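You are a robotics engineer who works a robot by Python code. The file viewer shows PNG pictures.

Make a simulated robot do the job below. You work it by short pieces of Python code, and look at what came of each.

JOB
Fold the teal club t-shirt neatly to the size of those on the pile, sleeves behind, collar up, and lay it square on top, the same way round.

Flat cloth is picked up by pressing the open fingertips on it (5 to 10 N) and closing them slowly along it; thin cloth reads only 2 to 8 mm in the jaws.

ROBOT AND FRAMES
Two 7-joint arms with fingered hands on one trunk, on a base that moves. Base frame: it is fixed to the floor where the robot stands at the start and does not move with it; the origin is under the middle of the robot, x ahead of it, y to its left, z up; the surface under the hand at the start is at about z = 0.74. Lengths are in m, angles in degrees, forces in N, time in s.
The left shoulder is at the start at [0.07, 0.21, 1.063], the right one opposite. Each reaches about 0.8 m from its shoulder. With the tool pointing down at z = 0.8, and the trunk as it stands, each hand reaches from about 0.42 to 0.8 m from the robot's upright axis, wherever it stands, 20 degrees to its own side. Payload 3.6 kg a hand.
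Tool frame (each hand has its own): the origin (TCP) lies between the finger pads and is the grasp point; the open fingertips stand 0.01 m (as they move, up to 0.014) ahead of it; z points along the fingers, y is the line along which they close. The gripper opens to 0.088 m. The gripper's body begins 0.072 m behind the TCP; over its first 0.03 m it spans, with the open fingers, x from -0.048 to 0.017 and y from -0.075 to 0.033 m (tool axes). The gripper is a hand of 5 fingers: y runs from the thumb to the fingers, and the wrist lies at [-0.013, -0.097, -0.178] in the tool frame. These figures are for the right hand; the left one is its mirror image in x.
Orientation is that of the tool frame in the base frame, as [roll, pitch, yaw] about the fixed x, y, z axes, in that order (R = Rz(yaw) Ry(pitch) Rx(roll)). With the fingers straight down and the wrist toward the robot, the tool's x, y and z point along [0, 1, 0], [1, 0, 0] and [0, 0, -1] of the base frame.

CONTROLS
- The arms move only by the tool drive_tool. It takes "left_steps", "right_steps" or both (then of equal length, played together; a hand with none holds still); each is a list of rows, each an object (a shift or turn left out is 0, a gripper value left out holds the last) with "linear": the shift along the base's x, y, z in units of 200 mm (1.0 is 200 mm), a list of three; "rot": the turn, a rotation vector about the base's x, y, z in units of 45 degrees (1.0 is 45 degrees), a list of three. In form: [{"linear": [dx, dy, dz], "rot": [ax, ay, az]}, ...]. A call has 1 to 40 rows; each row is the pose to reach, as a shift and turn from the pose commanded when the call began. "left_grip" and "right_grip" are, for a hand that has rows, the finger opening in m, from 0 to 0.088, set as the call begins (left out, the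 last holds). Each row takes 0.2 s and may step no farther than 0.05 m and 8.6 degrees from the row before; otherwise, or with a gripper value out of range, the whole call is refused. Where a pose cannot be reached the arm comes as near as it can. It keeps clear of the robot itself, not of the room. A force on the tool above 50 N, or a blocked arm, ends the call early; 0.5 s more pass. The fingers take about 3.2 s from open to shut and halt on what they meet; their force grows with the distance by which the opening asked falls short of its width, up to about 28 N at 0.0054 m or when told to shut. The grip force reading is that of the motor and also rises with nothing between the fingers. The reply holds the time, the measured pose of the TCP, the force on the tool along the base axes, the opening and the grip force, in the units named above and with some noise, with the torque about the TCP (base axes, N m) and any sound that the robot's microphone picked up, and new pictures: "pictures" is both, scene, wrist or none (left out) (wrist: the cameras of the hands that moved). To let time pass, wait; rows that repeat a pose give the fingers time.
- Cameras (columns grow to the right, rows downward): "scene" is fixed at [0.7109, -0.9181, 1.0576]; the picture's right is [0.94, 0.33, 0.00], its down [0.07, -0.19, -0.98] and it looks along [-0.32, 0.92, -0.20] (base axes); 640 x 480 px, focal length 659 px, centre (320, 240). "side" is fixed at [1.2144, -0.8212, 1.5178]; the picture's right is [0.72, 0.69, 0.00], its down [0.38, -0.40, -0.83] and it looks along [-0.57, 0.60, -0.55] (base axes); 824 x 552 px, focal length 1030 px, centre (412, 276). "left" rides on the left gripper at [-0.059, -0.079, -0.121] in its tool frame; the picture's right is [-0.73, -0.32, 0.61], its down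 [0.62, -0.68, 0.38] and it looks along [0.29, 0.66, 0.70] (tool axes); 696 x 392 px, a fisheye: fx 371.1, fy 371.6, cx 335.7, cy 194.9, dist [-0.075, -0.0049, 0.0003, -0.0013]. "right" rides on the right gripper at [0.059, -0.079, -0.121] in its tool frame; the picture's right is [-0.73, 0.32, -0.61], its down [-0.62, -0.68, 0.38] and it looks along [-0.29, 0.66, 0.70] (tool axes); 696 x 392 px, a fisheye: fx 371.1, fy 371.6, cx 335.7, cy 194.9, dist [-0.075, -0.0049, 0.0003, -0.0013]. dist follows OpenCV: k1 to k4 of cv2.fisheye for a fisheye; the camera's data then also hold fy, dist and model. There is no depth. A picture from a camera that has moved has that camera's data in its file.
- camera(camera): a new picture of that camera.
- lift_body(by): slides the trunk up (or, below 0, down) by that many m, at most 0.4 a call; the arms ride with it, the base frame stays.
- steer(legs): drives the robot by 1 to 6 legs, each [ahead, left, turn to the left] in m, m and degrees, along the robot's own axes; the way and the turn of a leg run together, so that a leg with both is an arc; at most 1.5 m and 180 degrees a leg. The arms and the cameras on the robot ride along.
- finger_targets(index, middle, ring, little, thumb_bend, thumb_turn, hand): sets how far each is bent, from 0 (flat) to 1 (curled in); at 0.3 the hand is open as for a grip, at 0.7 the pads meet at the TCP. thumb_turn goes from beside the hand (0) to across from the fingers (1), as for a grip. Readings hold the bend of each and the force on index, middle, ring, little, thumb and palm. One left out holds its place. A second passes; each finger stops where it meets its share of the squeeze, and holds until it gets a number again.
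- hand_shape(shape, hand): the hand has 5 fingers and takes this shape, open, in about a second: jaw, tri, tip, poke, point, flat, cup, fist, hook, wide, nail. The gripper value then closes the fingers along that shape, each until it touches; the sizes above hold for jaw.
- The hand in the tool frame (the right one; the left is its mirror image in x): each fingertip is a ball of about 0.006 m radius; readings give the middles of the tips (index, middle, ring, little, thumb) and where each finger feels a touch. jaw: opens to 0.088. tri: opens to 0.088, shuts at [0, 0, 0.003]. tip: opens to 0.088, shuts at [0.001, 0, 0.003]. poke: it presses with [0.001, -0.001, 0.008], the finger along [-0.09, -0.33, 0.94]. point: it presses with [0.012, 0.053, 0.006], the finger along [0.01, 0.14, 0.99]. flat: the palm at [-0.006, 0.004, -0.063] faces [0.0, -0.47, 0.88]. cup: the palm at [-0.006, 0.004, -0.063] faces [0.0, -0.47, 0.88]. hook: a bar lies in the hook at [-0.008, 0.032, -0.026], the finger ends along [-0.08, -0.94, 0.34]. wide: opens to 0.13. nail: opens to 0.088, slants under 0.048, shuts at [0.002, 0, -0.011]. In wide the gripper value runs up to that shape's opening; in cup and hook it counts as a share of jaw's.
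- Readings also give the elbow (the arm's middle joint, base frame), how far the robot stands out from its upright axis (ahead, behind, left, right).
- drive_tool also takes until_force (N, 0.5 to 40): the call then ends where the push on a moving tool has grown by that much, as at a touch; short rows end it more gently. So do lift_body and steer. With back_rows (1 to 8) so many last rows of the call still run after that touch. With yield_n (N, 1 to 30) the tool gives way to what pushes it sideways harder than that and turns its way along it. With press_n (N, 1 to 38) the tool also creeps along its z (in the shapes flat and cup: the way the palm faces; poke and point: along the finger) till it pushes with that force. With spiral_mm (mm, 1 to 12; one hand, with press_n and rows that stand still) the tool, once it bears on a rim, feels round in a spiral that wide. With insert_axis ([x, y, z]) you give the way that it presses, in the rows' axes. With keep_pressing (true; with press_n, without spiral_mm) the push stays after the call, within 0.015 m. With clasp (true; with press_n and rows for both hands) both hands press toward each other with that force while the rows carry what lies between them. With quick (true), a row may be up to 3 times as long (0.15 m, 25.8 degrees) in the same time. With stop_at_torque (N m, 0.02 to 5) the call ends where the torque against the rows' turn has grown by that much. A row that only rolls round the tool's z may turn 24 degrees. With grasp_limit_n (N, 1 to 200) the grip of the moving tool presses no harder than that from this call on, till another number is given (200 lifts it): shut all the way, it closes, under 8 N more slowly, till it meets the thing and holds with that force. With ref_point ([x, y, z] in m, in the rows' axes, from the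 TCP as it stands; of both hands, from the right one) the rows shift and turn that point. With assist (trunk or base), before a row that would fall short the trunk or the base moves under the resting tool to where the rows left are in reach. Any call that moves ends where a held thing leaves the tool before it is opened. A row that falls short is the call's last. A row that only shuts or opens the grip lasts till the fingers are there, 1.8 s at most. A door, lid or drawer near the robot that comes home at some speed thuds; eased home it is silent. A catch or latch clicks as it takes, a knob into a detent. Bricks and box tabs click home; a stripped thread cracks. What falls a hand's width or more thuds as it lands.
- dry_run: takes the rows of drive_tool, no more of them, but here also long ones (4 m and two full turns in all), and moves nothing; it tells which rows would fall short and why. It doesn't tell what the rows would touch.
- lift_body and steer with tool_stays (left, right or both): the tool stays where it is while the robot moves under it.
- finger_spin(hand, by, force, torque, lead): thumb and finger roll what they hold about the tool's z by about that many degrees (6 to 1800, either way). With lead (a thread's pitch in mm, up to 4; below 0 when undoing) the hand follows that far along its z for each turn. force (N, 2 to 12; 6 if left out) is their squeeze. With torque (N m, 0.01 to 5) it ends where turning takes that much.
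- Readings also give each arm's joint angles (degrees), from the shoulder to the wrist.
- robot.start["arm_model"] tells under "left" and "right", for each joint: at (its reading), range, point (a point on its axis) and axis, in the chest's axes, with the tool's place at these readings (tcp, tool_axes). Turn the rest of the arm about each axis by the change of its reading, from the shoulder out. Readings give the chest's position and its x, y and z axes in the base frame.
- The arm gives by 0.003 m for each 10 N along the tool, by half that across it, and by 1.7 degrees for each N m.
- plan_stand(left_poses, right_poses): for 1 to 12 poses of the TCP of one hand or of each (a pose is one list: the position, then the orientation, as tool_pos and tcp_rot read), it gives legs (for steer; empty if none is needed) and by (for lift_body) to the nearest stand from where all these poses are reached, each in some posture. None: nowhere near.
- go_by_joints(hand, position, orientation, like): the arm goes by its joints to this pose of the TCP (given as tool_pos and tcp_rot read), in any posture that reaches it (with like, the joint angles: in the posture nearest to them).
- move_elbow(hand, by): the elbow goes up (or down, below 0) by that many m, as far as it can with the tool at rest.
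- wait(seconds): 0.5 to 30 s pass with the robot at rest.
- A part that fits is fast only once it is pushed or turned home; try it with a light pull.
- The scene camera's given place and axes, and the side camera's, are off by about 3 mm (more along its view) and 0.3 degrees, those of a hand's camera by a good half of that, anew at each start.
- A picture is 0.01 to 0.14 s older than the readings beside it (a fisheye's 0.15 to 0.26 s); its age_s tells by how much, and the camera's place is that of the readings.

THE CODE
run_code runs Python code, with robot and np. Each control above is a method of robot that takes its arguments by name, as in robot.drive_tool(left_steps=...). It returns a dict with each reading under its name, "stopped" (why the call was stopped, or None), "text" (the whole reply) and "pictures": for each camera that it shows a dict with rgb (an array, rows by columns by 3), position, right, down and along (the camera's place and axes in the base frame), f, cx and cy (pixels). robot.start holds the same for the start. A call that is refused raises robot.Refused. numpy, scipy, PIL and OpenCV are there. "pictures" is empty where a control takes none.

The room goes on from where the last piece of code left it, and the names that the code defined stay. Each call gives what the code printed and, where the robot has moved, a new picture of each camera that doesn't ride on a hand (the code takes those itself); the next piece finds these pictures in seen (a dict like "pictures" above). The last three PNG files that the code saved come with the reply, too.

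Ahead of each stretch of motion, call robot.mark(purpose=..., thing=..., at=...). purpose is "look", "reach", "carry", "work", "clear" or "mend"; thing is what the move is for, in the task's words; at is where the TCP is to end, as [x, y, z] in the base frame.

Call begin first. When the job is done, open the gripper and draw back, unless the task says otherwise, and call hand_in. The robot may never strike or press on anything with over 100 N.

Request:
begin()

```text
The code runs in /workdir/runs/start0.
time: 0.0
left_tool_pos: [0.5675, 0.0318, 1.0652]
left_tcp_rot: [-179.9, 0.0, 90.1]
left_ft_force: [0.0, 0.0, 0.0]
left_torque: [0.0, 0.0, 0.0]
left_opening: 0.0878
left_gripper_force: 0.0
left_shape: jaw
left_bend: [0.3, 0.3, 0.3, 0.3, 0.3, 0.97]
left_finger forces: [0.1, 0.0, 0.1, 0.1, 0.0, 0.0]
left_fingertips: [[-0.0052, 0.049, 0.0023], [0.0088, 0.0505, 0.0026], [0.0233, 0.0494, -0.0004], [0.0354, 0.0482, -0.0154], [-0.0001, -0.05, 0.0005]]
left_joint angles: [132.6, 18.7, -115.2, 88.9, -83.7, 66.8, -112.2]
left_elbow: [0.298, 0.284, 1.256]
right_tool_pos: [0.3742, -0.4361, 0.9899]
right_tcp_rot: [180.0, -0.1, 90.0]
right_ft_force: [0.0, 0.0, 0.0]
right_torque: [0.0, 0.0, 0.0]
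right_opening: 0.0878
right_gripper_force: 0.1
right_shape: jaw
right_bend: [0.3, 0.3, 0.3, 0.3, 0.3, 0.97]
right_finger forces: [0.1, 0.1, 0.0, 0.0, 0.2, 0.1]
right_fingertips: [[0.0054, 0.0485, 0.0034], [-0.0091, 0.0495, 0.003], [-0.0231, 0.0496, -0.0004], [-0.0367, 0.0481, -0.0155], [-0.0004, -0.0491, 0.0005]]
right_joint angles: [-62.2, 74.5, 89.7, 124.3, 86.8, -81.0, 19.1]
right_elbow: [0.022, -0.514, 1.038]
trunk travel left (down, up): [-0.599, 0.341]
robot x, y, heading: [0.0026, -0.0012, -0.2]
stands out: [0.63, 0.27, 0.36, 0.57]
chest position: [0.0021, -0.0015, 1.0627]
chest axes: [[1.0, 0.0, -0.002], [0.0, 1.0, 0.0014], [0.002, -0.0014, 1.0]]
at 0 s; pictures: scene, side
```

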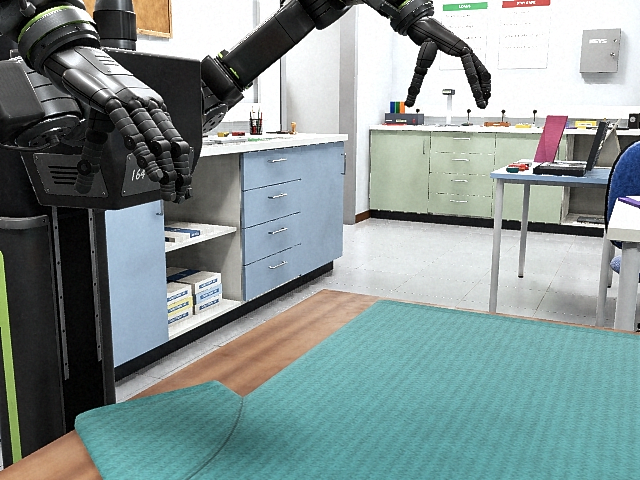

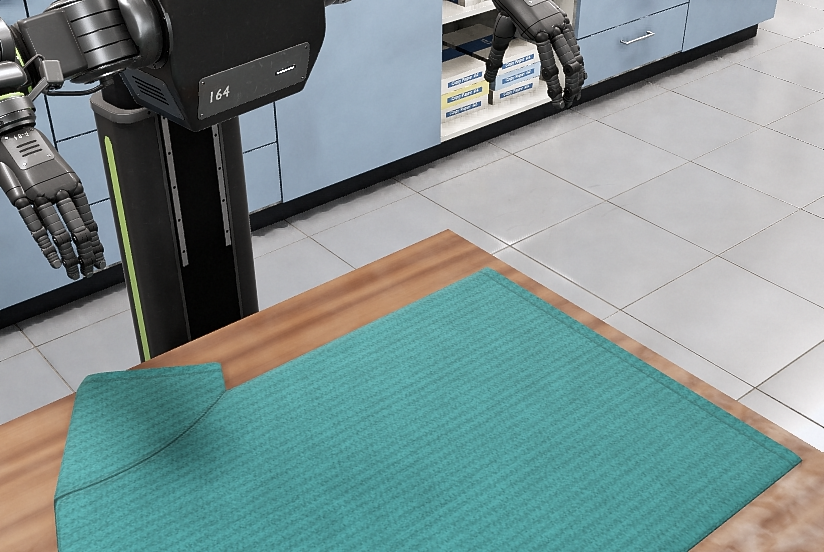

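```python
from PIL import Image
import cv2, json
def save(p,name,scale=1):
    im=Image.fromarray(p['rgb'])
    if scale!=1: im=im.resize((int(im.width*scale),int(im.height*scale)),Image.LANCZOS)
    im.save(name)
pics={}
for c in ['left','right']:
    r=robot.camera(camera=c)
    p=r['pictures'][c]; pics[c]=p
    print({k:v for k,v in p.items() if k!='rgb'})
    save(p,c+'.png',2)
print(robot.start.keys())
print(robot.start['arm_model'])
for c in ['scene','side']:
    print({k:v for k,v in robot.start['pictures'][c].items() if k!='rgb'})
```

```text
{'position': array([ 0.4894, -0.027 ,  1.1857]), 'right': array([-0.3222, -0.7262, -0.6074]), 'down': array([-0.6833,  0.6224, -0.3817]), 'along': array([ 0.6552,  0.2921, -0.6967]), 'f': 371.1, 'cx': 335.7, 'cy': 194.9, 'fy': 371.6, 'dist': array([-0.075 , -0.0049,  0.0003, -0.0013]), 'model': 'fisheye', 'age_s': 0.243}
{'position': array([ 0.295 , -0.3783,  1.1117]), 'right': array([ 0.3227, -0.7275,  0.6056]), 'down': array([-0.6813, -0.6226, -0.3849]), 'along': array([ 0.657 , -0.2883, -0.6965]), 'f': 371.1, 'cx': 335.7, 'cy': 194.9, 'fy': 371.6, 'dist': array([-0.075 , -0.0049,  0.0003, -0.0013]), 'model': 'fisheye', 'age_s': 0.194}
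dict_keys(['stopped', 'text', 'time', 'left_tool_pos', 'left_tcp_rot', 'left_ft_force', 'left_torque', 'left_opening', 'left_gripper_force', 'left_shape', 'left_bend', 'left_finger forces', 'left_fingertips', 'left_joint angles', 'left_elbow', 'right_tool_pos', 'right_tcp_rot', 'right_ft_force', 'right_torque', 'right_opening', 'right_gripper_force', 'right_shape', 'right_bend', 'right_finger forces', 'right_fingertips', 'right_joint angles', 'right_elbow', 'trunk travel left (down, up)', 'robot x, y, heading', 'stands out', 'chest position', 'chest axes', 'pictures', 'arm_model'])
{'left': {'at': [132.61, 18.71, -115.23, 88.91, -83.73, 66.81, -112.17], 'range': [[-66.0, 170.0], [-23.0, 147.0], [-147.0, 147.0], [2.0, 144.0], [-164.0, 164.0], [-81.0, 81.0], [-172.0, 172.0]], 'point': [[0.0679, 0.1439, 0.0001], [0.0679, 0.2118, 0.0], [0.1319, 0.2414, 0.0591], [0.2959, 0.2856, 0.1936], [0.364, 0.2161, 0.2028], [0.4661, 0.0477, 0.1824], [0.4992, 0.0476, 0.1385]], 'axis': [[0.0, -1.0, 0.0014], [-0.6784, 0.001, 0.7346], [-0.6958, -0.3218, -0.6421], [0.5132, 0.4027, -0.7579], [-0.5155, 0.8507, 0.1029], [0.7381, 0.3799, 0.5576], [-0.6031, 0.001, 0.7977]], 'slides': [False, False, False, False, False, False, False], 'tcp': [0.5632, 0.0348, 0.0048], 'tool_axes': [[-0.0016, 1.0, -0.0025], [1.0, 0.0016, 0.0016], [0.0016, -0.0024, -1.0]]}, 'right': {'at': [-62.24, 74.47, 89.71, 124.34, 86.81, -80.95, 19.1], 'range': [[-66.0, 170.0], [-23.0, 147.0], [-147.0, 147.0], [2.0, 144.0], [-164.0, 164.0], [-81.0, 81.0], [-172.0, 172.0]], 'point': [[0.0679, -0.1408, 0.0005], [0.0679, -0.2088, 0.0006], [0.0461, -0.2975, -0.0108], [0.0201, -0.5122, -0.0244], [0.1066, -0.5096, 0.0208], [0.2727, -0.4457, 0.1076], [0.306, -0.4457, 0.0638]], 'axis': [[0.0, -1.0, 0.0014], [-0.4675, 0.0013, 0.884], [-0.2367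, -0.9637, -0.1238], [-0.4632, -0.0001, 0.8863], [0.8387, 0.323, 0.4384], [0.2601, -0.9449, 0.1987], [0.6044, -0.0012, -0.7967]], 'slides': [False, False, False, False, False, False, False], 'tcp': [0.3702, -0.4333, -0.0699], 'tool_axes': [[0.0007, 1.0, -0.0009], [1.0, -0.0007, 0.0032], [0.0032, -0.0009, -1.0]]}}
{'position': array([ 0.7109, -0.9181,  1.0576]), 'right': array([0.9442, 0.3294, 0.    ]), 'down': array([ 0.0666, -0.1909, -0.9793]), 'along': array([-0.3226,  0.9247, -0.2022]), 'f': 659.4, 'cx': 320.0, 'cy': 240.0, 'age_s': 0.077}
{'position': array([ 1.2144, -0.8212,  1.5178]), 'right': array([0.7242, 0.6896, 0.    ]), 'down': array([ 0.3808, -0.4   , -0.8337]), 'along': array([-0.5749,  0.6038, -0.5523]), 'f': 1030.0, 'cx': 412.0, 'cy': 276.0, 'age_s': 0.073}
at 0 s; pictures: left.png, right.png
```

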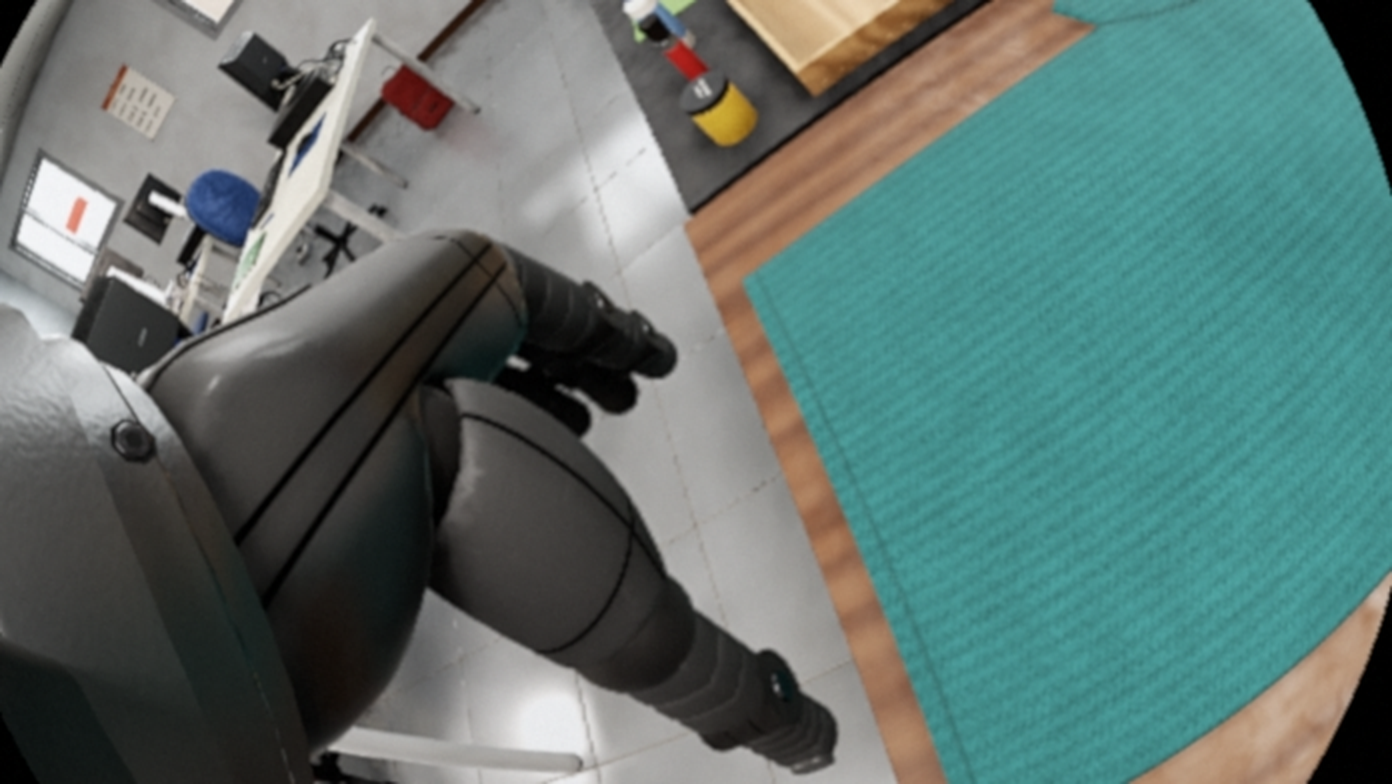

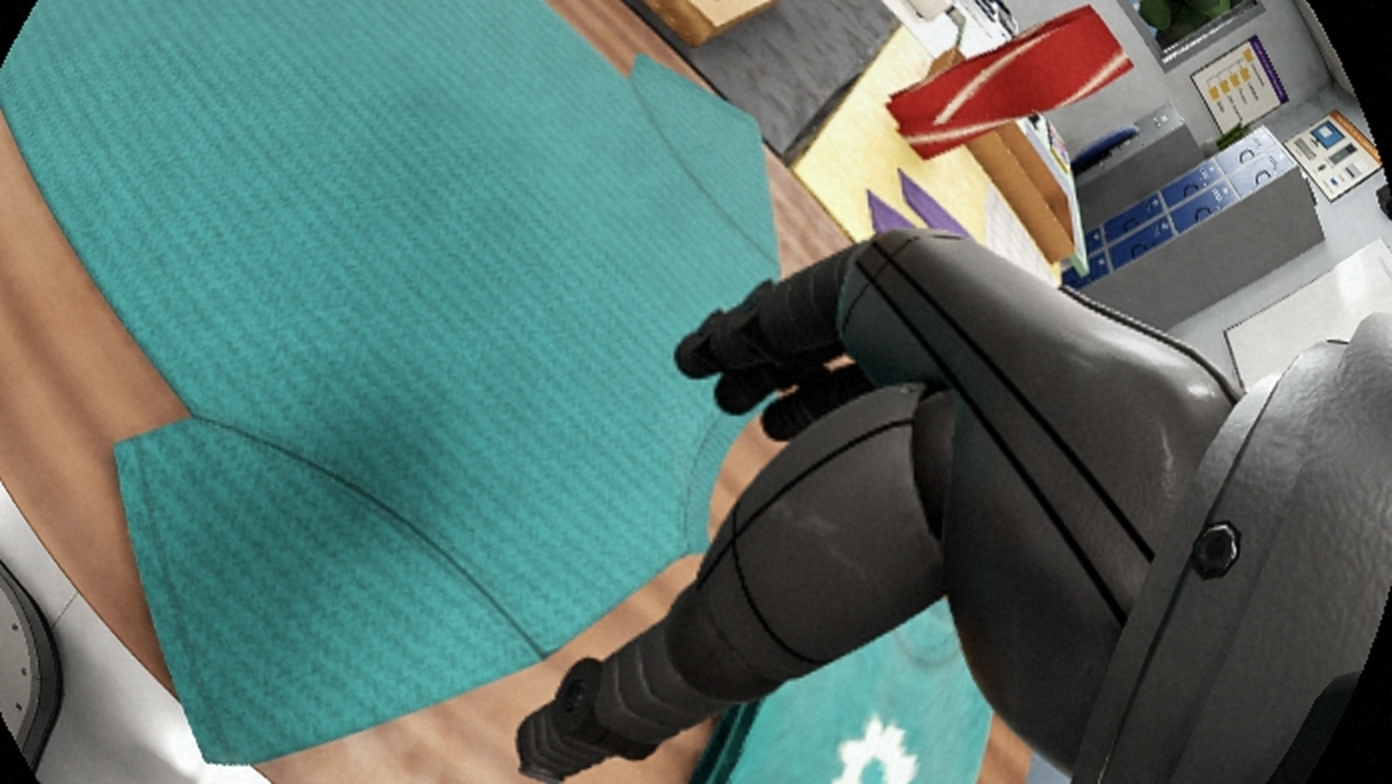

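```python
def proj(p,P):
    P=np.asarray(P,float); d=P-p['position']
    x=d@p['right']; y=d@p['down']; z=d@p['along']
    if p.get('model')=='fisheye':
        r=np.hypot(x,y); th=np.arctan2(r,z); k=p['dist']
        td=th*(1+k[0]*th**2+k[1]*th**4+k[2]*th**6+k[3]*th**8)
        u=p['cx']+p['f']*td*x/np.maximum(r,1e-9); v=p['cy']+p['fy']*td*y/np.maximum(r,1e-9)
        ok=th<1.25
    else:
        u=p['cx']+p['f']*x/z; v=p['cy']+p['f']*y/z; ok=z>0.02
    return np.where(ok,u,-1e4),np.where(ok,v,-1e4)
def ray(p,u,v):
    if p.get('model')=='fisheye':
        a=(u-p['cx'])/p['f']; b=(v-p['cy'])/p['fy']; td=np.hypot(a,b); k=p['dist']; th=td
        for i in range(30):
            th=th-(th*(1+k[0]*th**2+k[1]*th**4+k[2]*th**6+k[3]*th**8)-td)/(1+3*k[0]*th**2+5*k[1]*th**4+7*k[2]*th**6+9*k[3]*th**8)
        s=np.sin(th)/max(td,1e-9)
        d=p['right']*a*s+p['down']*b*s+p['along']*np.cos(th)
    else:
        d=p['right']*(u-p['cx'])/p['f']+p['down']*(v-p['cy'])/p['f']+p['along']
    return d/np.linalg.norm(d)
def bp(p,u,v,z=0.74):
    d=ray(p,u,v); return p['position']+d*(z-p['position'][2])/d[2]
def ortho(p,z=0.74,xr=(0.15,1.15),yr=(-1.1,0.2),res=0.001,grid=True):
    # up = +x, left = +y
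    xs=np.arange(xr[1],xr[0],-res); ys=np.arange(yr[1],yr[0],-res)
    Y,X=np.meshgrid(ys,xs); P=np.stack([X,Y,np.full_like(X,z)],-1)
    u,v=proj(p,P)
    im=cv2.remap(p['rgb'],u.astype(np.float32),v.astype(np.float32),cv2.INTER_CUBIC)
    if grid: im=addgrid(im,xr,yr,res)
    return im
def addgrid(im,xr,yr,res,step=0.1):
    im=np.ascontiguousarray(im); o=im.copy()
    for x in np.arange(np.ceil(xr[0]/step)*step,xr[1],step):
        r=int(round((xr[1]-x)/res)); cv2.line(o,(0,r),(im.shape[1],r),(255,255,0),1)
    for y in np.arange(np.ceil(yr[0]/step)*step,yr[1],step):
        c=int(round((yr[1]-y)/res)); cv2.line(o,(c,0),(c,im.shape[0]),(255,255,0),1)
    im=cv2.addWeighted(im,0.6,o,0.4,0)
    for x in np.arange(np.ceil(xr[0]/step)*step,xr[1],step):
        r=int(round((xr[1]-x)/res)); cv2.putText(im,'%.2f'%x,(2,r-2),0,0.45,(255,0,0),1)
    for y in np.arange(np.ceil(yr[0]/step)*step,yr[1],step):
        c=int(round((yr[1]-y)/res)); cv2.putText(im,'%.2f'%y,(c+2,14),0,0.45,(255,0,0),1)
    return im
pics['scene']=robot.start['pictures']['scene'];pics['side']=robot.start['pictures']['side']
p0=dict(pics)
for c in ['right','left','side']:
    Image.fromarray(ortho(pics[c])).save('o_'+c+'.png')
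```

```text
at 0 s; pictures: o_right.png, o_left.png, o_side.png
```

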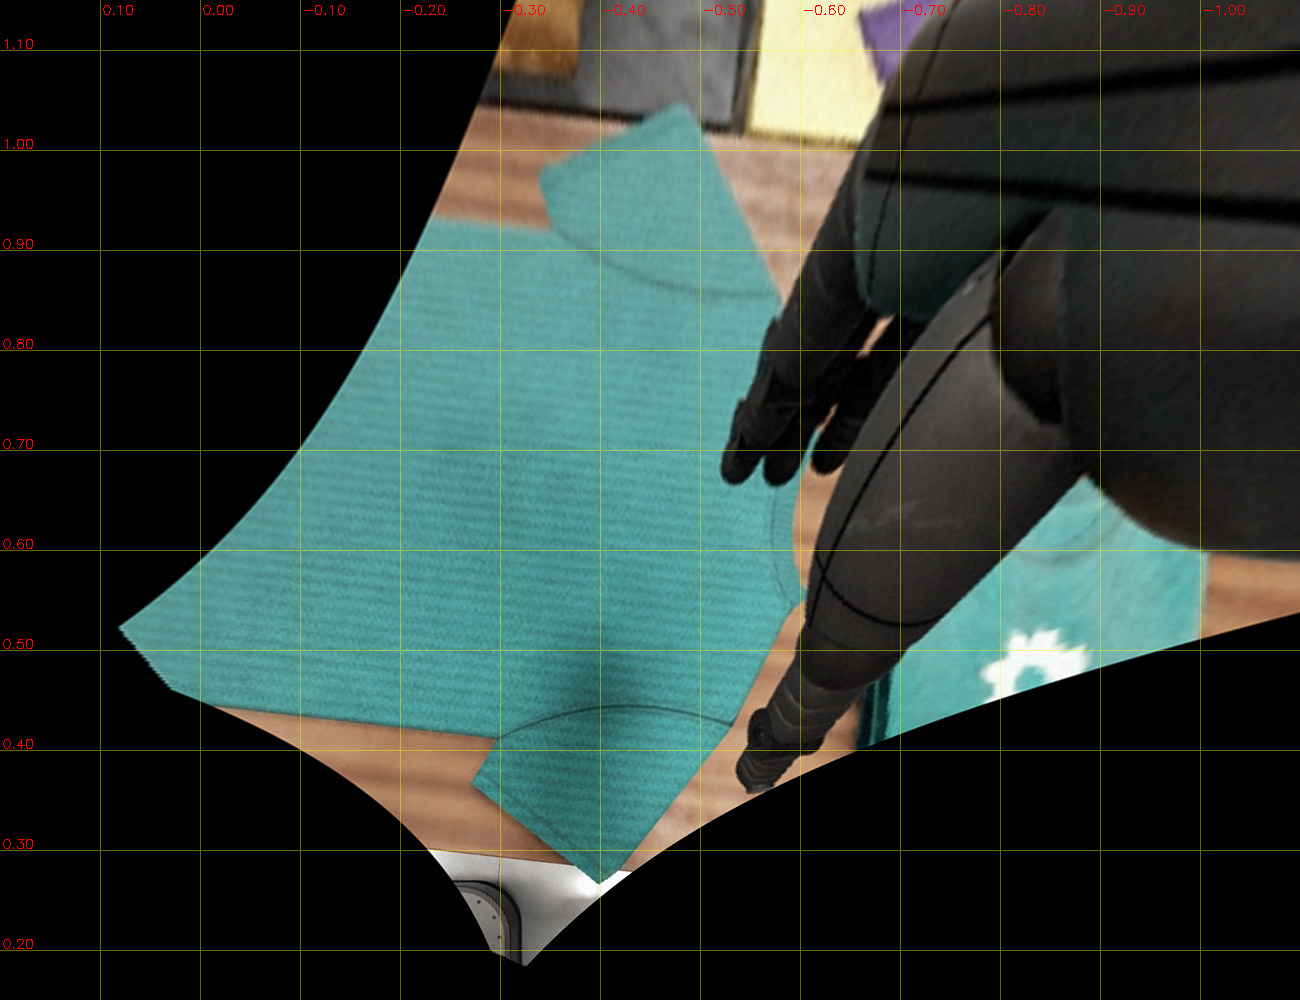

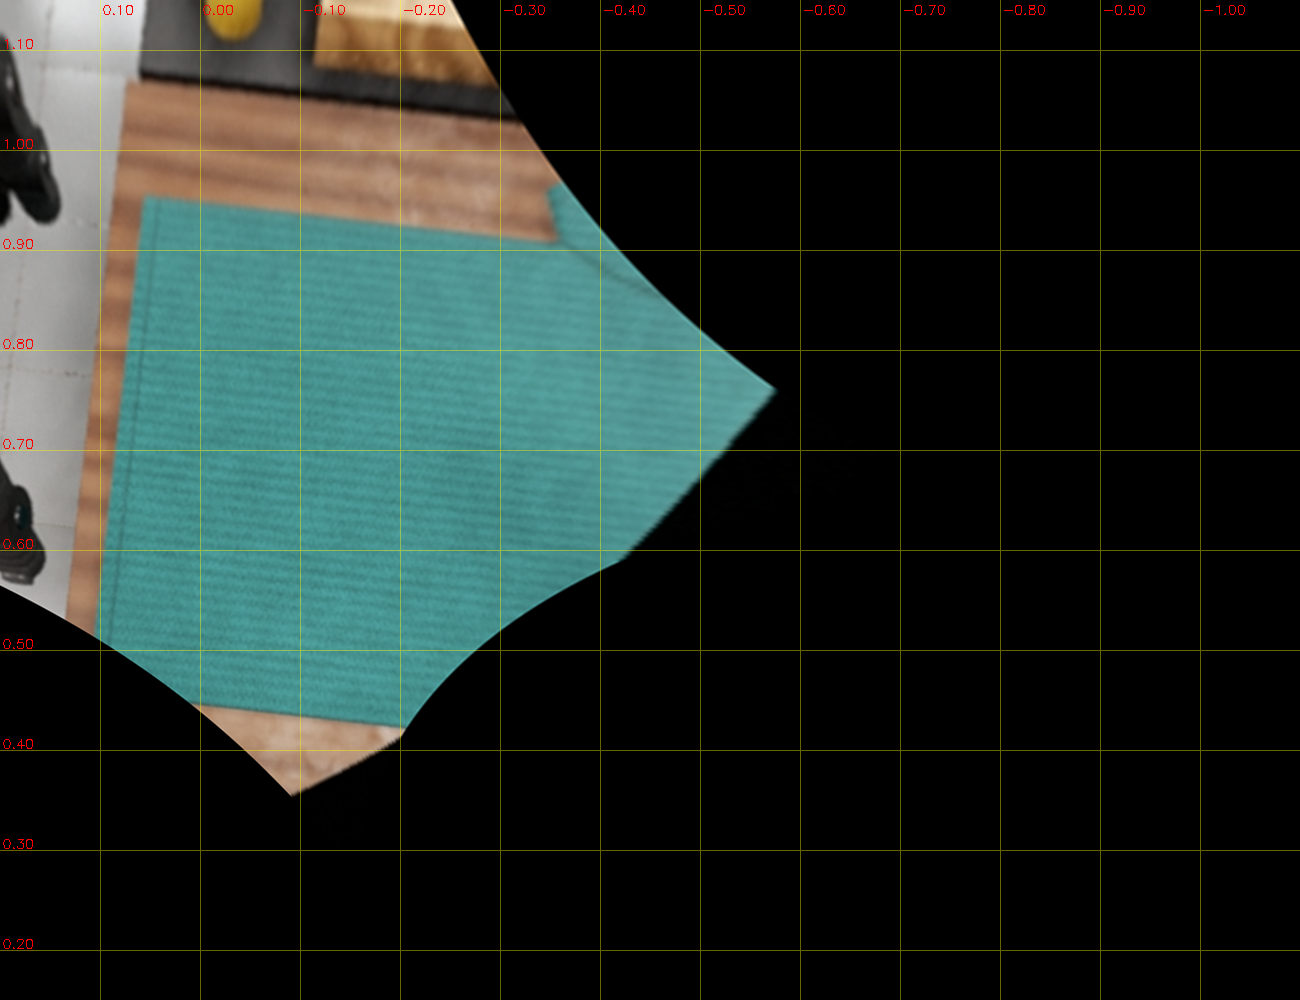

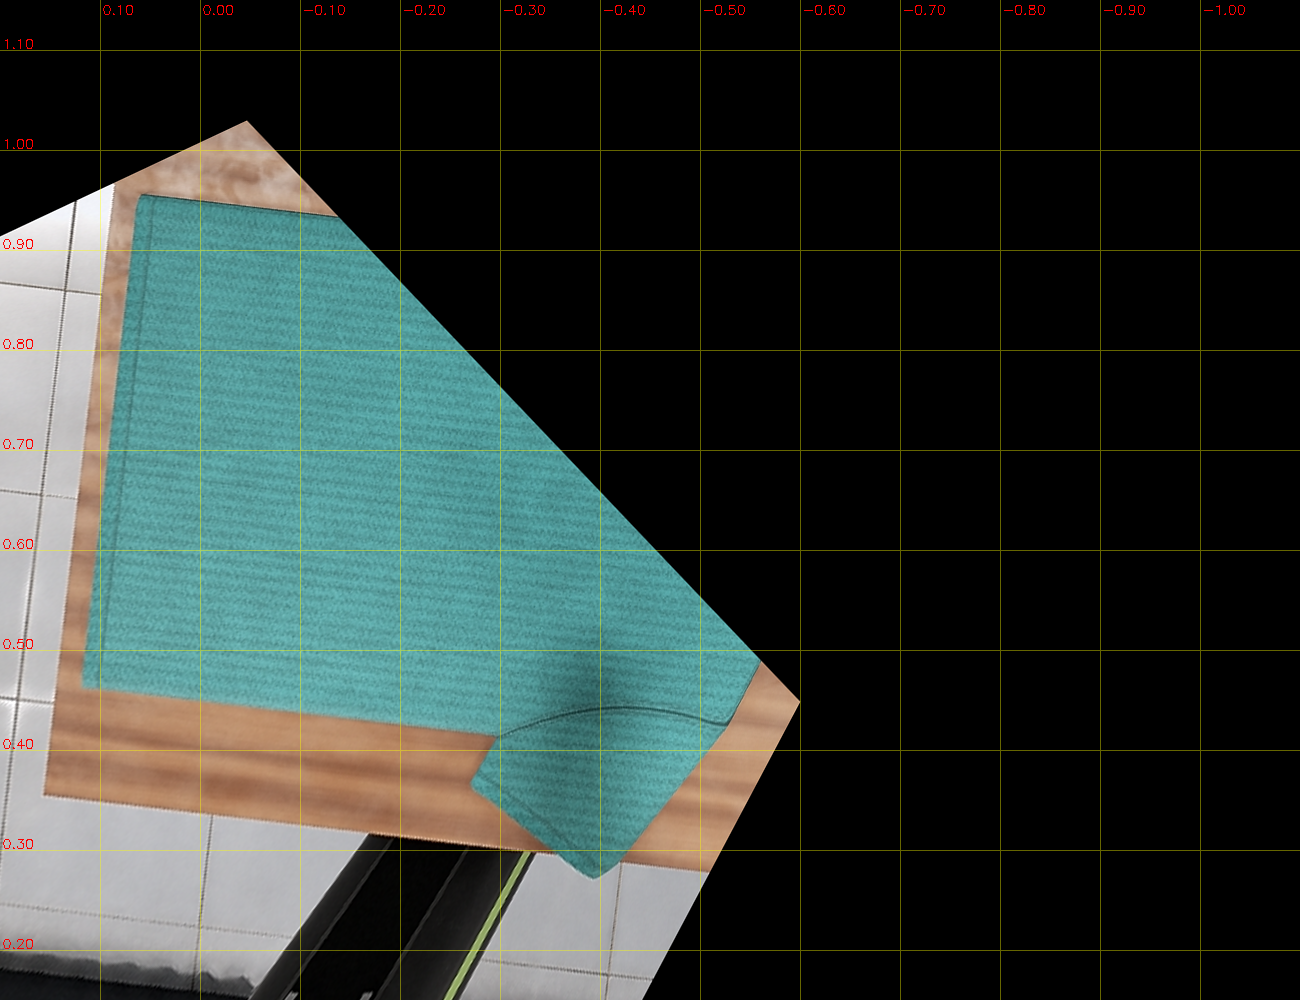

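```python
def crop(p,box,s,name):
    im=Image.fromarray(p['rgb']).crop(box); im=im.resize((int(im.width*s),int(im.height*s)),Image.BICUBIC); im.save(name)
crop(p0['scene'],(0,0,260,480),3,'a.png')
crop(p0['side'],(0,0,400,400),3,'b.png')
crop(p0['right'],(300,270,560,392),5,'c.png')
```

```text
at 0 s; pictures: a.png, b.png, c.png
```

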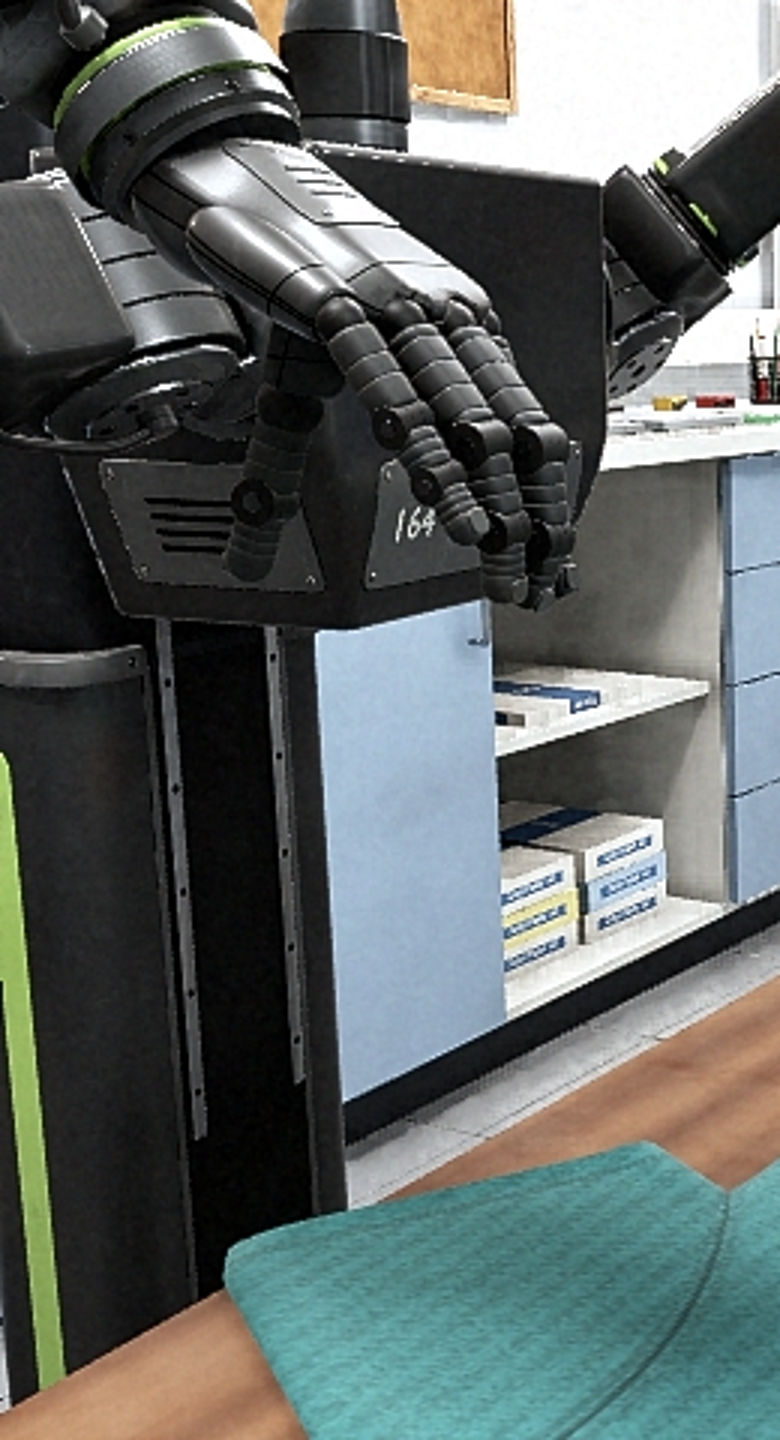

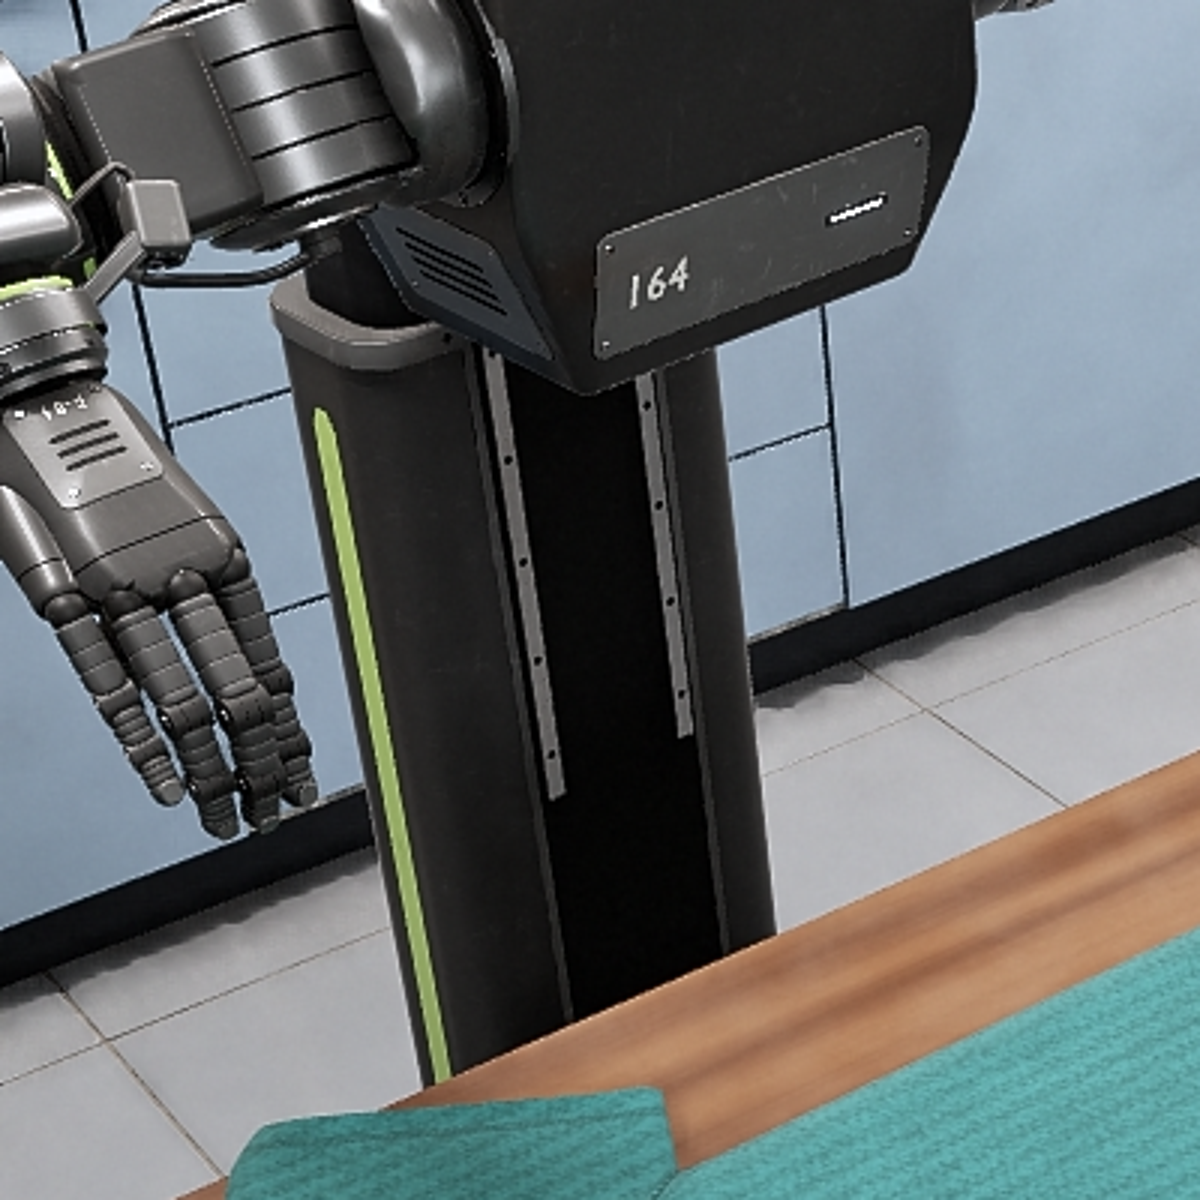

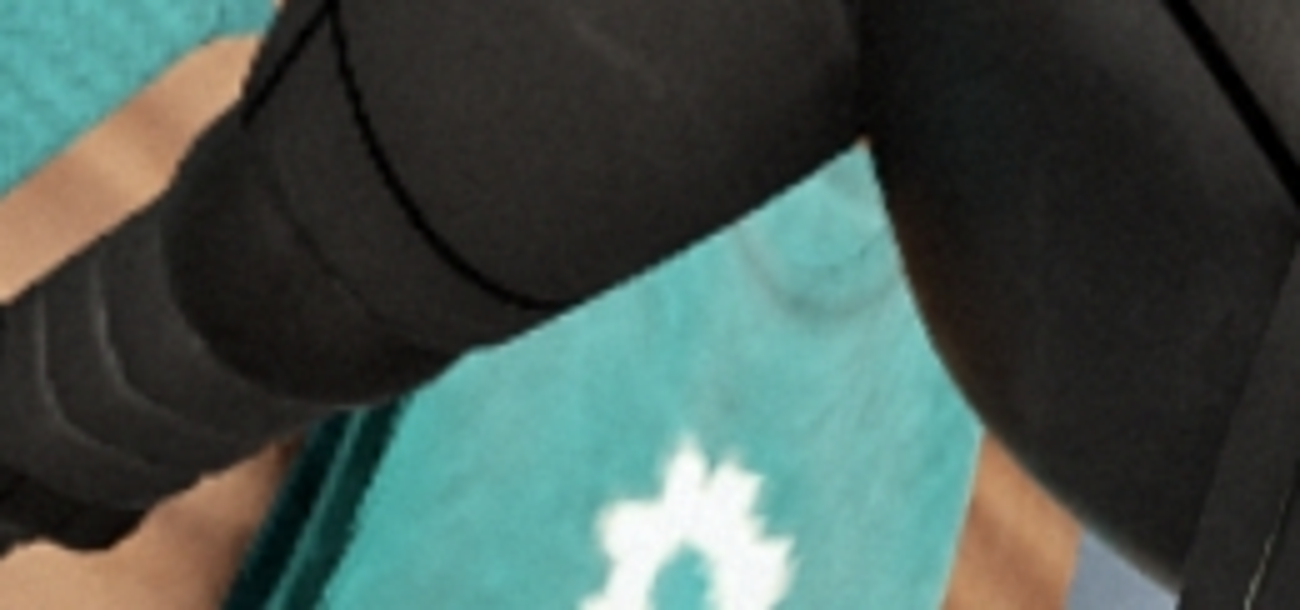

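```python
np.set_printoptions(precision=4,suppress=True,linewidth=160)
def tri(obs):
    A=np.zeros((3,3));b=np.zeros(3)
    for p,u,v in obs:
        d=ray(p,u,v);M=np.eye(3)-np.outer(d,d);A+=M;b+=M@p['position']
    X=np.linalg.solve(A,b)
    err=[np.linalg.norm(np.cross(X-p['position'],ray(p,u,v))) for p,u,v in obs]
    return X,np.array(err)
sc,sd=p0['scene'],p0['side']
print('chest low corner',tri([(sc,355/3,628/3),(sd,585/3,395/3)]))
print('rail end R',tri([(sc,200/3,1137/3),(sd,558/3,798/3)]))
print('rail end L',tri([(sc,298/3,1082/3),(sd,686/3,737/3)]))
print('col screw',tri([(sc,132/3,661/3),(sd,447/3,337/3)]))
print('table corner',tri([(sc,325,289.5),(sd,448,229)]))
print('hem near',tri([(sc,381,299.5),(sd,488,267)]))
print('armpit near',tri([(sc,729/3,1191/3),(sd,678/3,1170/3),(p0['right'],191/2,416/2)]))
print('sleeve under',tri([(sc,648/3,1141/3),(sd,660/3,1088/3),(p0['right'],115/2,444/2)]))
print('hem far',tri([(sd,802,460),(p0['left'],744/2,281/2)]))
print('armpit far',tri([(p0['right'],630/2,78/2),(p0['left'],1095/2,25/2)]))
for z in (0.15,0.2,0.25,0.3):
    print(z,[bp(p0['right'],u/2,v/2,z) for u,v in [(0,560),(45,620),(63,680),(45,750),(25,780)]])
for pose in ([0.9,-0.5,0.75,180,0,90],[1.02,-0.47,0.75,180,0,90]):
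    print(robot.plan_stand(right_poses=[pose]))
print(robot.plan_stand(left_poses=[[0.94,0.04,0.75,180,0,90]],right_poses=[[1.0,-0.47,0.75,180,0,90]]))
print(robot.plan_stand(left_poses=[[1.1,0.04,0.75,180,0,90]],right_poses=[[1.1,-0.47,0.75,180,0,90]]))
```

```text
chest low corner (array([ 0.1021, -0.09  ,  0.9001]), array([0.0025, 0.0025]))
rail end R (array([-0.0737, -0.0273,  0.5739]), array([0.0054, 0.0054]))
rail end L (array([-0.073 ,  0.0628,  0.5742]), array([0.0054, 0.0054]))
col screw (array([-0.0665, -0.0575,  0.8669]), array([0.0046, 0.0046]))
table corner (array([0.3405, 0.1738, 0.7269]), array([0.0013, 0.0013]))
hem near (array([0.456 , 0.1289, 0.7322]), array([0.0014, 0.0014]))
armpit near (array([ 0.4085, -0.2965,  0.7374]), array([0.0053, 0.0031, 0.0028]))
sleeve under (array([ 0.3644, -0.2726,  0.7407]), array([0.0072, 0.0045, 0.0035]))
hem far (array([0.9551, 0.0568, 0.7385]), array([0.0028, 0.0028]))
armpit far (array([ 0.9029, -0.3527,  0.7504]), array([0.0026, 0.0026]))
0.15 [array([ 0.2294, -0.0534,  0.15  ]), array([ 0.2209, -0.1555,  0.15  ]), array([ 0.1734, -0.2163,  0.15  ]), array([ 0.0624, -0.233 ,  0.15  ]), array([-0.0088, -0.2209,  0.15  ])]
0.2 [array([ 0.2328, -0.0703,  0.2   ]), array([ 0.2248, -0.1671,  0.2   ]), array([ 0.1797, -0.2247,  0.2   ]), array([ 0.0745, -0.2406,  0.2   ]), array([ 0.007, -0.229,  0.2  ])]
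0.25 [array([ 0.2362, -0.0872,  0.25  ]), array([ 0.2286, -0.1787,  0.25  ]), array([ 0.186 , -0.2332,  0.25  ]), array([ 0.0866, -0.2481,  0.25  ]), array([ 0.0228, -0.2372,  0.25  ])]
0.3 [array([ 0.2397, -0.1041,  0.3   ]), array([ 0.2325, -0.1903,  0.3   ]), array([ 0.1924, -0.2416,  0.3   ]), array([ 0.0987, -0.2557,  0.3   ]), array([ 0.0386, -0.2454,  0.3   ])]
{'stopped': None, 'text': 'legs: [[0.3, -0.225, 0.0]]\nby: 0.0', 'legs': [[0.3, -0.225, 0.0]], 'by': 0.0, 'pictures': {}}
{'stopped': None, 'text': 'legs: [[0.225, -0.3, 0.0], [0.0, 0.0, 30.0]]\nby: -0.1', 'legs': [[0.225, -0.3, 0.0], [0.0, 0.0, 30.0]], 'by': -0.1, 'pictures': {}}
{'stopped': None, 'text': 'legs: [[0.3, -0.225, 0.0]]\nby: -0.1', 'legs': [[0.3, -0.225, 0.0]], 'by': -0.1, 'pictures': {}}
{'stopped': None, 'text': 'legs: None\nby: None', 'legs': None, 'by': None, 'pictures': {}}
at 0 s; pictures: scene, side
```

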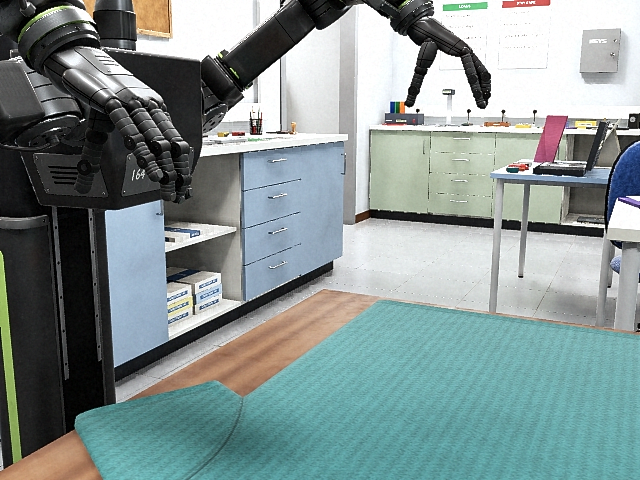

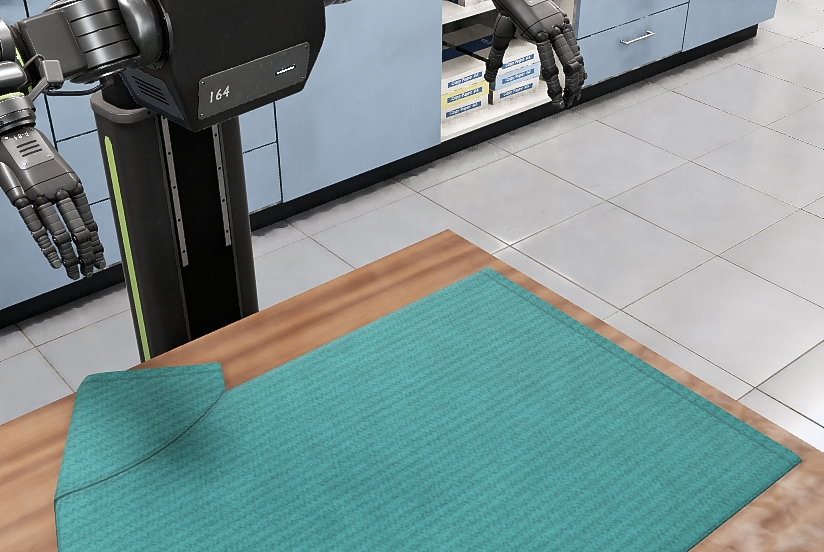

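```python
for x in (0.95,1.0,1.04,1.08,1.12,1.2):
    r=robot.plan_stand(left_poses=[[x,0.0,0.75,180,0,90]],right_poses=[[x,-0.47,0.75,180,0,90]]); print(x,r['legs'],r['by'])
for x,y in ((0.6,1.0),(0.6,1.3),(0.6,1.6),(1.2,0.8),(1.4,0.8),(0.6,-1.3),(0.6,-1.6)):
    r=robot.plan_stand(left_poses=[[x,y+0.2,0.85,180,0,90]],right_poses=[[x,y-0.2,0.85,180,0,90]]); print(x,y,r['legs'],r['by'])
```

```text
0.95 [[0.3, -0.225, 0.0]] -0.1
1.0 [[0.3, -0.225, 0.0]] -0.1
1.04 [[0.75, 0.225, 0.0], [0.0, 0.0, -30.0]] -0.1
1.08 [[0.75, 0.225, 0.0], [0.0, 0.0, -30.0]] -0.1
1.12 None None
1.2 None None
0.6 1.0 [[0.225, 0.6, 0.0]] 0.0
0.6 1.3 [[0.225, 0.9, 0.0]] 0.0
0.6 1.6 [[0.225, 1.2, 0.0]] 0.0
1.2 0.8 [[0.6, 0.6, 0.0]] 0.0
1.4 0.8 [[0.825, 0.6, 0.0]] 0.0
0.6 -1.3 [[0.525, -1.2, 0.0], [0.0, 0.0, 30.0]] 0.2
0.6 -1.6 None None
at 0 s; pictures: scene, side
```

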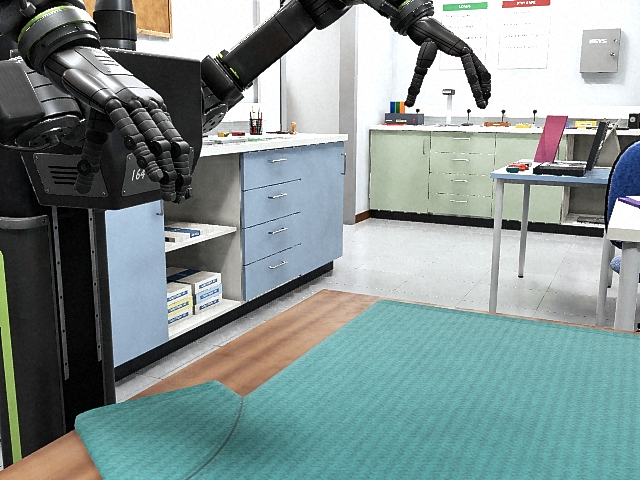

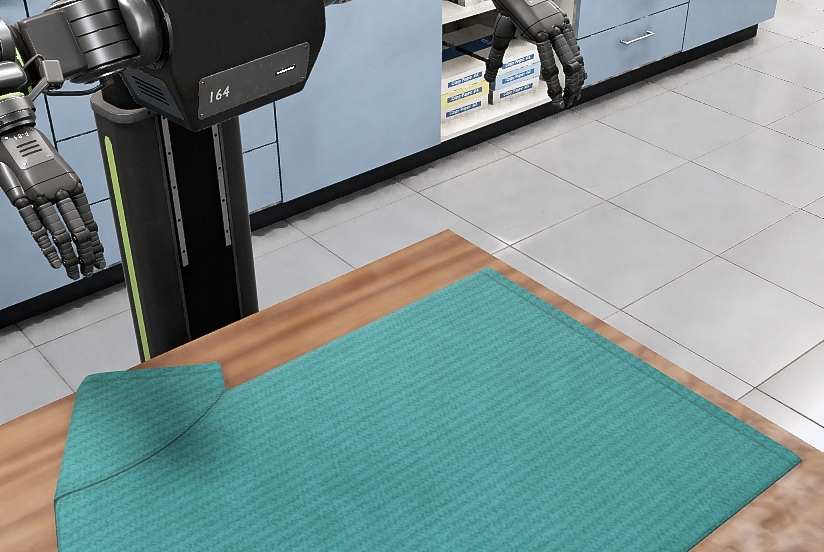

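```python
from scipy.spatial.transform import Rotation as Rot
from scipy.optimize import least_squares
ZT=0.74
pts={'hemN':bp(sd,488,267,.741),'hemF':bp(sd,802,460,.741),'pitN':bp(sd,226,390,.741),'undN':bp(sd,220,362.7,.741),'shN':bp(sd,55,500,.741),
'hemF_l':bp(p0['left'],372,140.5,.741),'pitF_l':bp(p0['left'],547.5,12.5,.741),'undF_l':bp(p0['left'],526,6,.741),
'pitN_r':bp(p0['right'],95.5,208,.741),'undN_r':bp(p0['right'],57.5,222,.741),'shN_r':bp(p0['right'],272.5,328,.741),'tipN_r':bp(p0['right'],102,382,.741),
'neckN_r':bp(p0['right'],353,276,.741),'pitF_r':bp(p0['right'],315,39,.741),'undF_r':bp(p0['right'],318.5,26.5,.741),'tipF_r':bp(p0['right'],379,61,.741),'shF_r':bp(p0['right'],390,134,.741),
'tabNL':bp(sd,448,229,.74),'tabN2':bp(sd,0,424,.74),'tabFL':bp(p0['left'],343,113,.74)}
TH=np.radians(-6.7)
A=np.array([np.cos(TH),np.sin(TH),0]);B=np.array([-np.sin(TH),np.cos(TH),0]);Zv=np.array([0,0,1.])
O=(pts['hemN']+pts['hemF'])/2;O[2]=0
def T(p): p=np.asarray(p)-O; return np.array([p@A,p@B,p[2]])
def W(a,b,z): return O+a*A+b*B+z*Zv
print(O)
for k,v in pts.items(): print(k,v,T(v))
print('robot',T([0,0,0]))
def orthoT(p,z=0.742,ar=(-0.45,0.45),br=(-1.15,0.1),res=0.001,grid=True,step=0.05):
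    xs=np.arange(ar[1],ar[0],-res); ys=np.arange(br[1],br[0],-res)
    Y,X=np.meshgrid(ys,xs); P=O+X[...,None]*A+Y[...,None]*B+z*Zv
    u,v=proj(p,P)
    im=cv2.remap(p['rgb'],u.astype(np.float32),v.astype(np.float32),cv2.INTER_CUBIC)
    if grid: im=addgrid(im,ar,br,res,step)
    return im
Image.fromarray(orthoT(p0['right'])).save('a.png')
Image.fromarray(orthoT(p0['right'],z=0.775,br=(-1.15,-0.6),ar=(-0.4,0.1),res=0.0006)).save('b.png')
AM=robot.start['arm_model']
def fk(hand,q,full=False):
    m=AM[hand];R=np.eye(3);t=np.zeros(3);P=[]
    for i in range(7):
        ax=np.array(m['axis'][i]);ax=ax/np.linalg.norm(ax);pt=np.array(m['point'][i])
        P.append(R@pt+t)
        Ri=Rot.from_rotvec(ax*np.radians(q[i]-m['at'][i])).as_matrix()
        t=t+R@(pt-Ri@pt);R=R@Ri
    p=R@np.array(m['tcp'])+t;Rt=R@np.array(m['tool_axes']).T
    return (p,Rt,np.array(P)) if full else (p,Rt)
for h in ('left','right'):
    p,Rt,P=fk(h,AM[h]['at'],True);print(h,p,Rt.T@(P[5]-p),Rt.T@(P[6]-p),np.linalg.norm(P[3]-P[1]),np.linalg.norm(P[5]-P[3]))
    p,Rt,P=fk(h,[0,0,0,2,0,0,0],True);print(p,Rt,P)
```

```text
[0.7115 0.0873 0.    ]
hemN [0.4664 0.1169 0.741 ] [-0.2469  0.0008  0.741 ]
hemF [0.9567 0.0578 0.741 ] [ 0.2469 -0.0008  0.741 ]
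pitN [ 0.4148 -0.297   0.741 ] [-0.2499 -0.4163  0.741 ]
undN [ 0.3685 -0.2701  0.741 ] [-0.299 -0.395  0.741]
shN [ 0.4276 -0.5271  0.741 ] [-0.2104 -0.6433  0.741 ]
hemF_l [0.9495 0.0542 0.741 ] [ 0.2402 -0.0051  0.741 ]
pitF_l [ 0.9087 -0.3571  0.741 ] [ 0.2477 -0.4184  0.741 ]
undF_l [ 0.9566 -0.3445  0.741 ] [ 0.2937 -0.4003  0.741 ]
pitN_r [ 0.4103 -0.2969  0.741 ] [-0.2543 -0.4167  0.741 ]
undN_r [ 0.3679 -0.2723  0.741 ] [-0.2993 -0.3973  0.741 ]
shN_r [ 0.4259 -0.5315  0.741 ] [-0.2115 -0.6479  0.741 ]
tipN_r [ 0.2649 -0.3982  0.741 ] [-0.3869 -0.5344  0.741 ]
neckN_r [ 0.5511 -0.6054  0.741 ] [-0.0785 -0.7067  0.741 ]
pitF_r [ 0.9234 -0.353   0.741 ] [ 0.2618 -0.4126  0.741 ]
undF_r [ 0.972  -0.3383  0.741 ] [ 0.3083 -0.3923  0.741 ]
tipF_r [ 1.0447 -0.4878  0.741 ] [ 0.398  -0.5323  0.741 ]
shF_r [ 0.8555 -0.5787  0.741 ] [ 0.2207 -0.6446  0.741 ]
tabNL [0.3569 0.1561 0.74  ] [-0.3603  0.0269  0.74  ]
tabN2 [ 0.2772 -0.5082  0.74  ] [-0.3619 -0.6421  0.74  ]
tabFL [1.0634 0.0714 0.74  ] [0.3513 0.0252 0.74  ]
robot [-0.6965 -0.1697  0.    ]
left [0.5632 0.0348 0.0048] [ 0.0126 -0.0968 -0.1778] [ 0.0126 -0.0638 -0.1338] 0.3080769384423313 0.29272835530573393
[ 0.057   0.1983 -0.8   ] [[ 0.0001  0.8203 -0.5719]
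 [ 1.     -0.0008 -0.0009]
 [-0.0013 -0.5719 -0.8203]] [[ 0.0679  0.1439  0.0001]
 [ 0.0679  0.2118  0.    ]
 [ 0.0681  0.2117 -0.092 ]
 [ 0.0976  0.2114 -0.3066]
 [ 0.0719  0.2113 -0.4009]
 [ 0.0793  0.211  -0.5988]
 [ 0.0813  0.211  -0.6537]]
right [ 0.3702 -0.4333 -0.0699] [-0.0126 -0.0969 -0.1778] [-0.0126 -0.0638 -0.1339] 0.30815807631798325 0.292665354970485
[ 0.057  -0.1974 -0.7995] [[ 0.0001  0.8202 -0.572 ]
 [ 1.     -0.0008 -0.0011]
 [-0.0013 -0.572  -0.8202]] [[ 0.0679 -0.1408  0.0005]
 [ 0.0679 -0.2088  0.0006]
 [ 0.0681 -0.2089 -0.0915]
 [ 0.0976 -0.2092 -0.3061]
 [ 0.072  -0.2093 -0.4003]
 [ 0.0792 -0.2097 -0.5982]
 [ 0.0813 -0.2097 -0.6532]]
at 0 s; pictures: a.png, b.png
```

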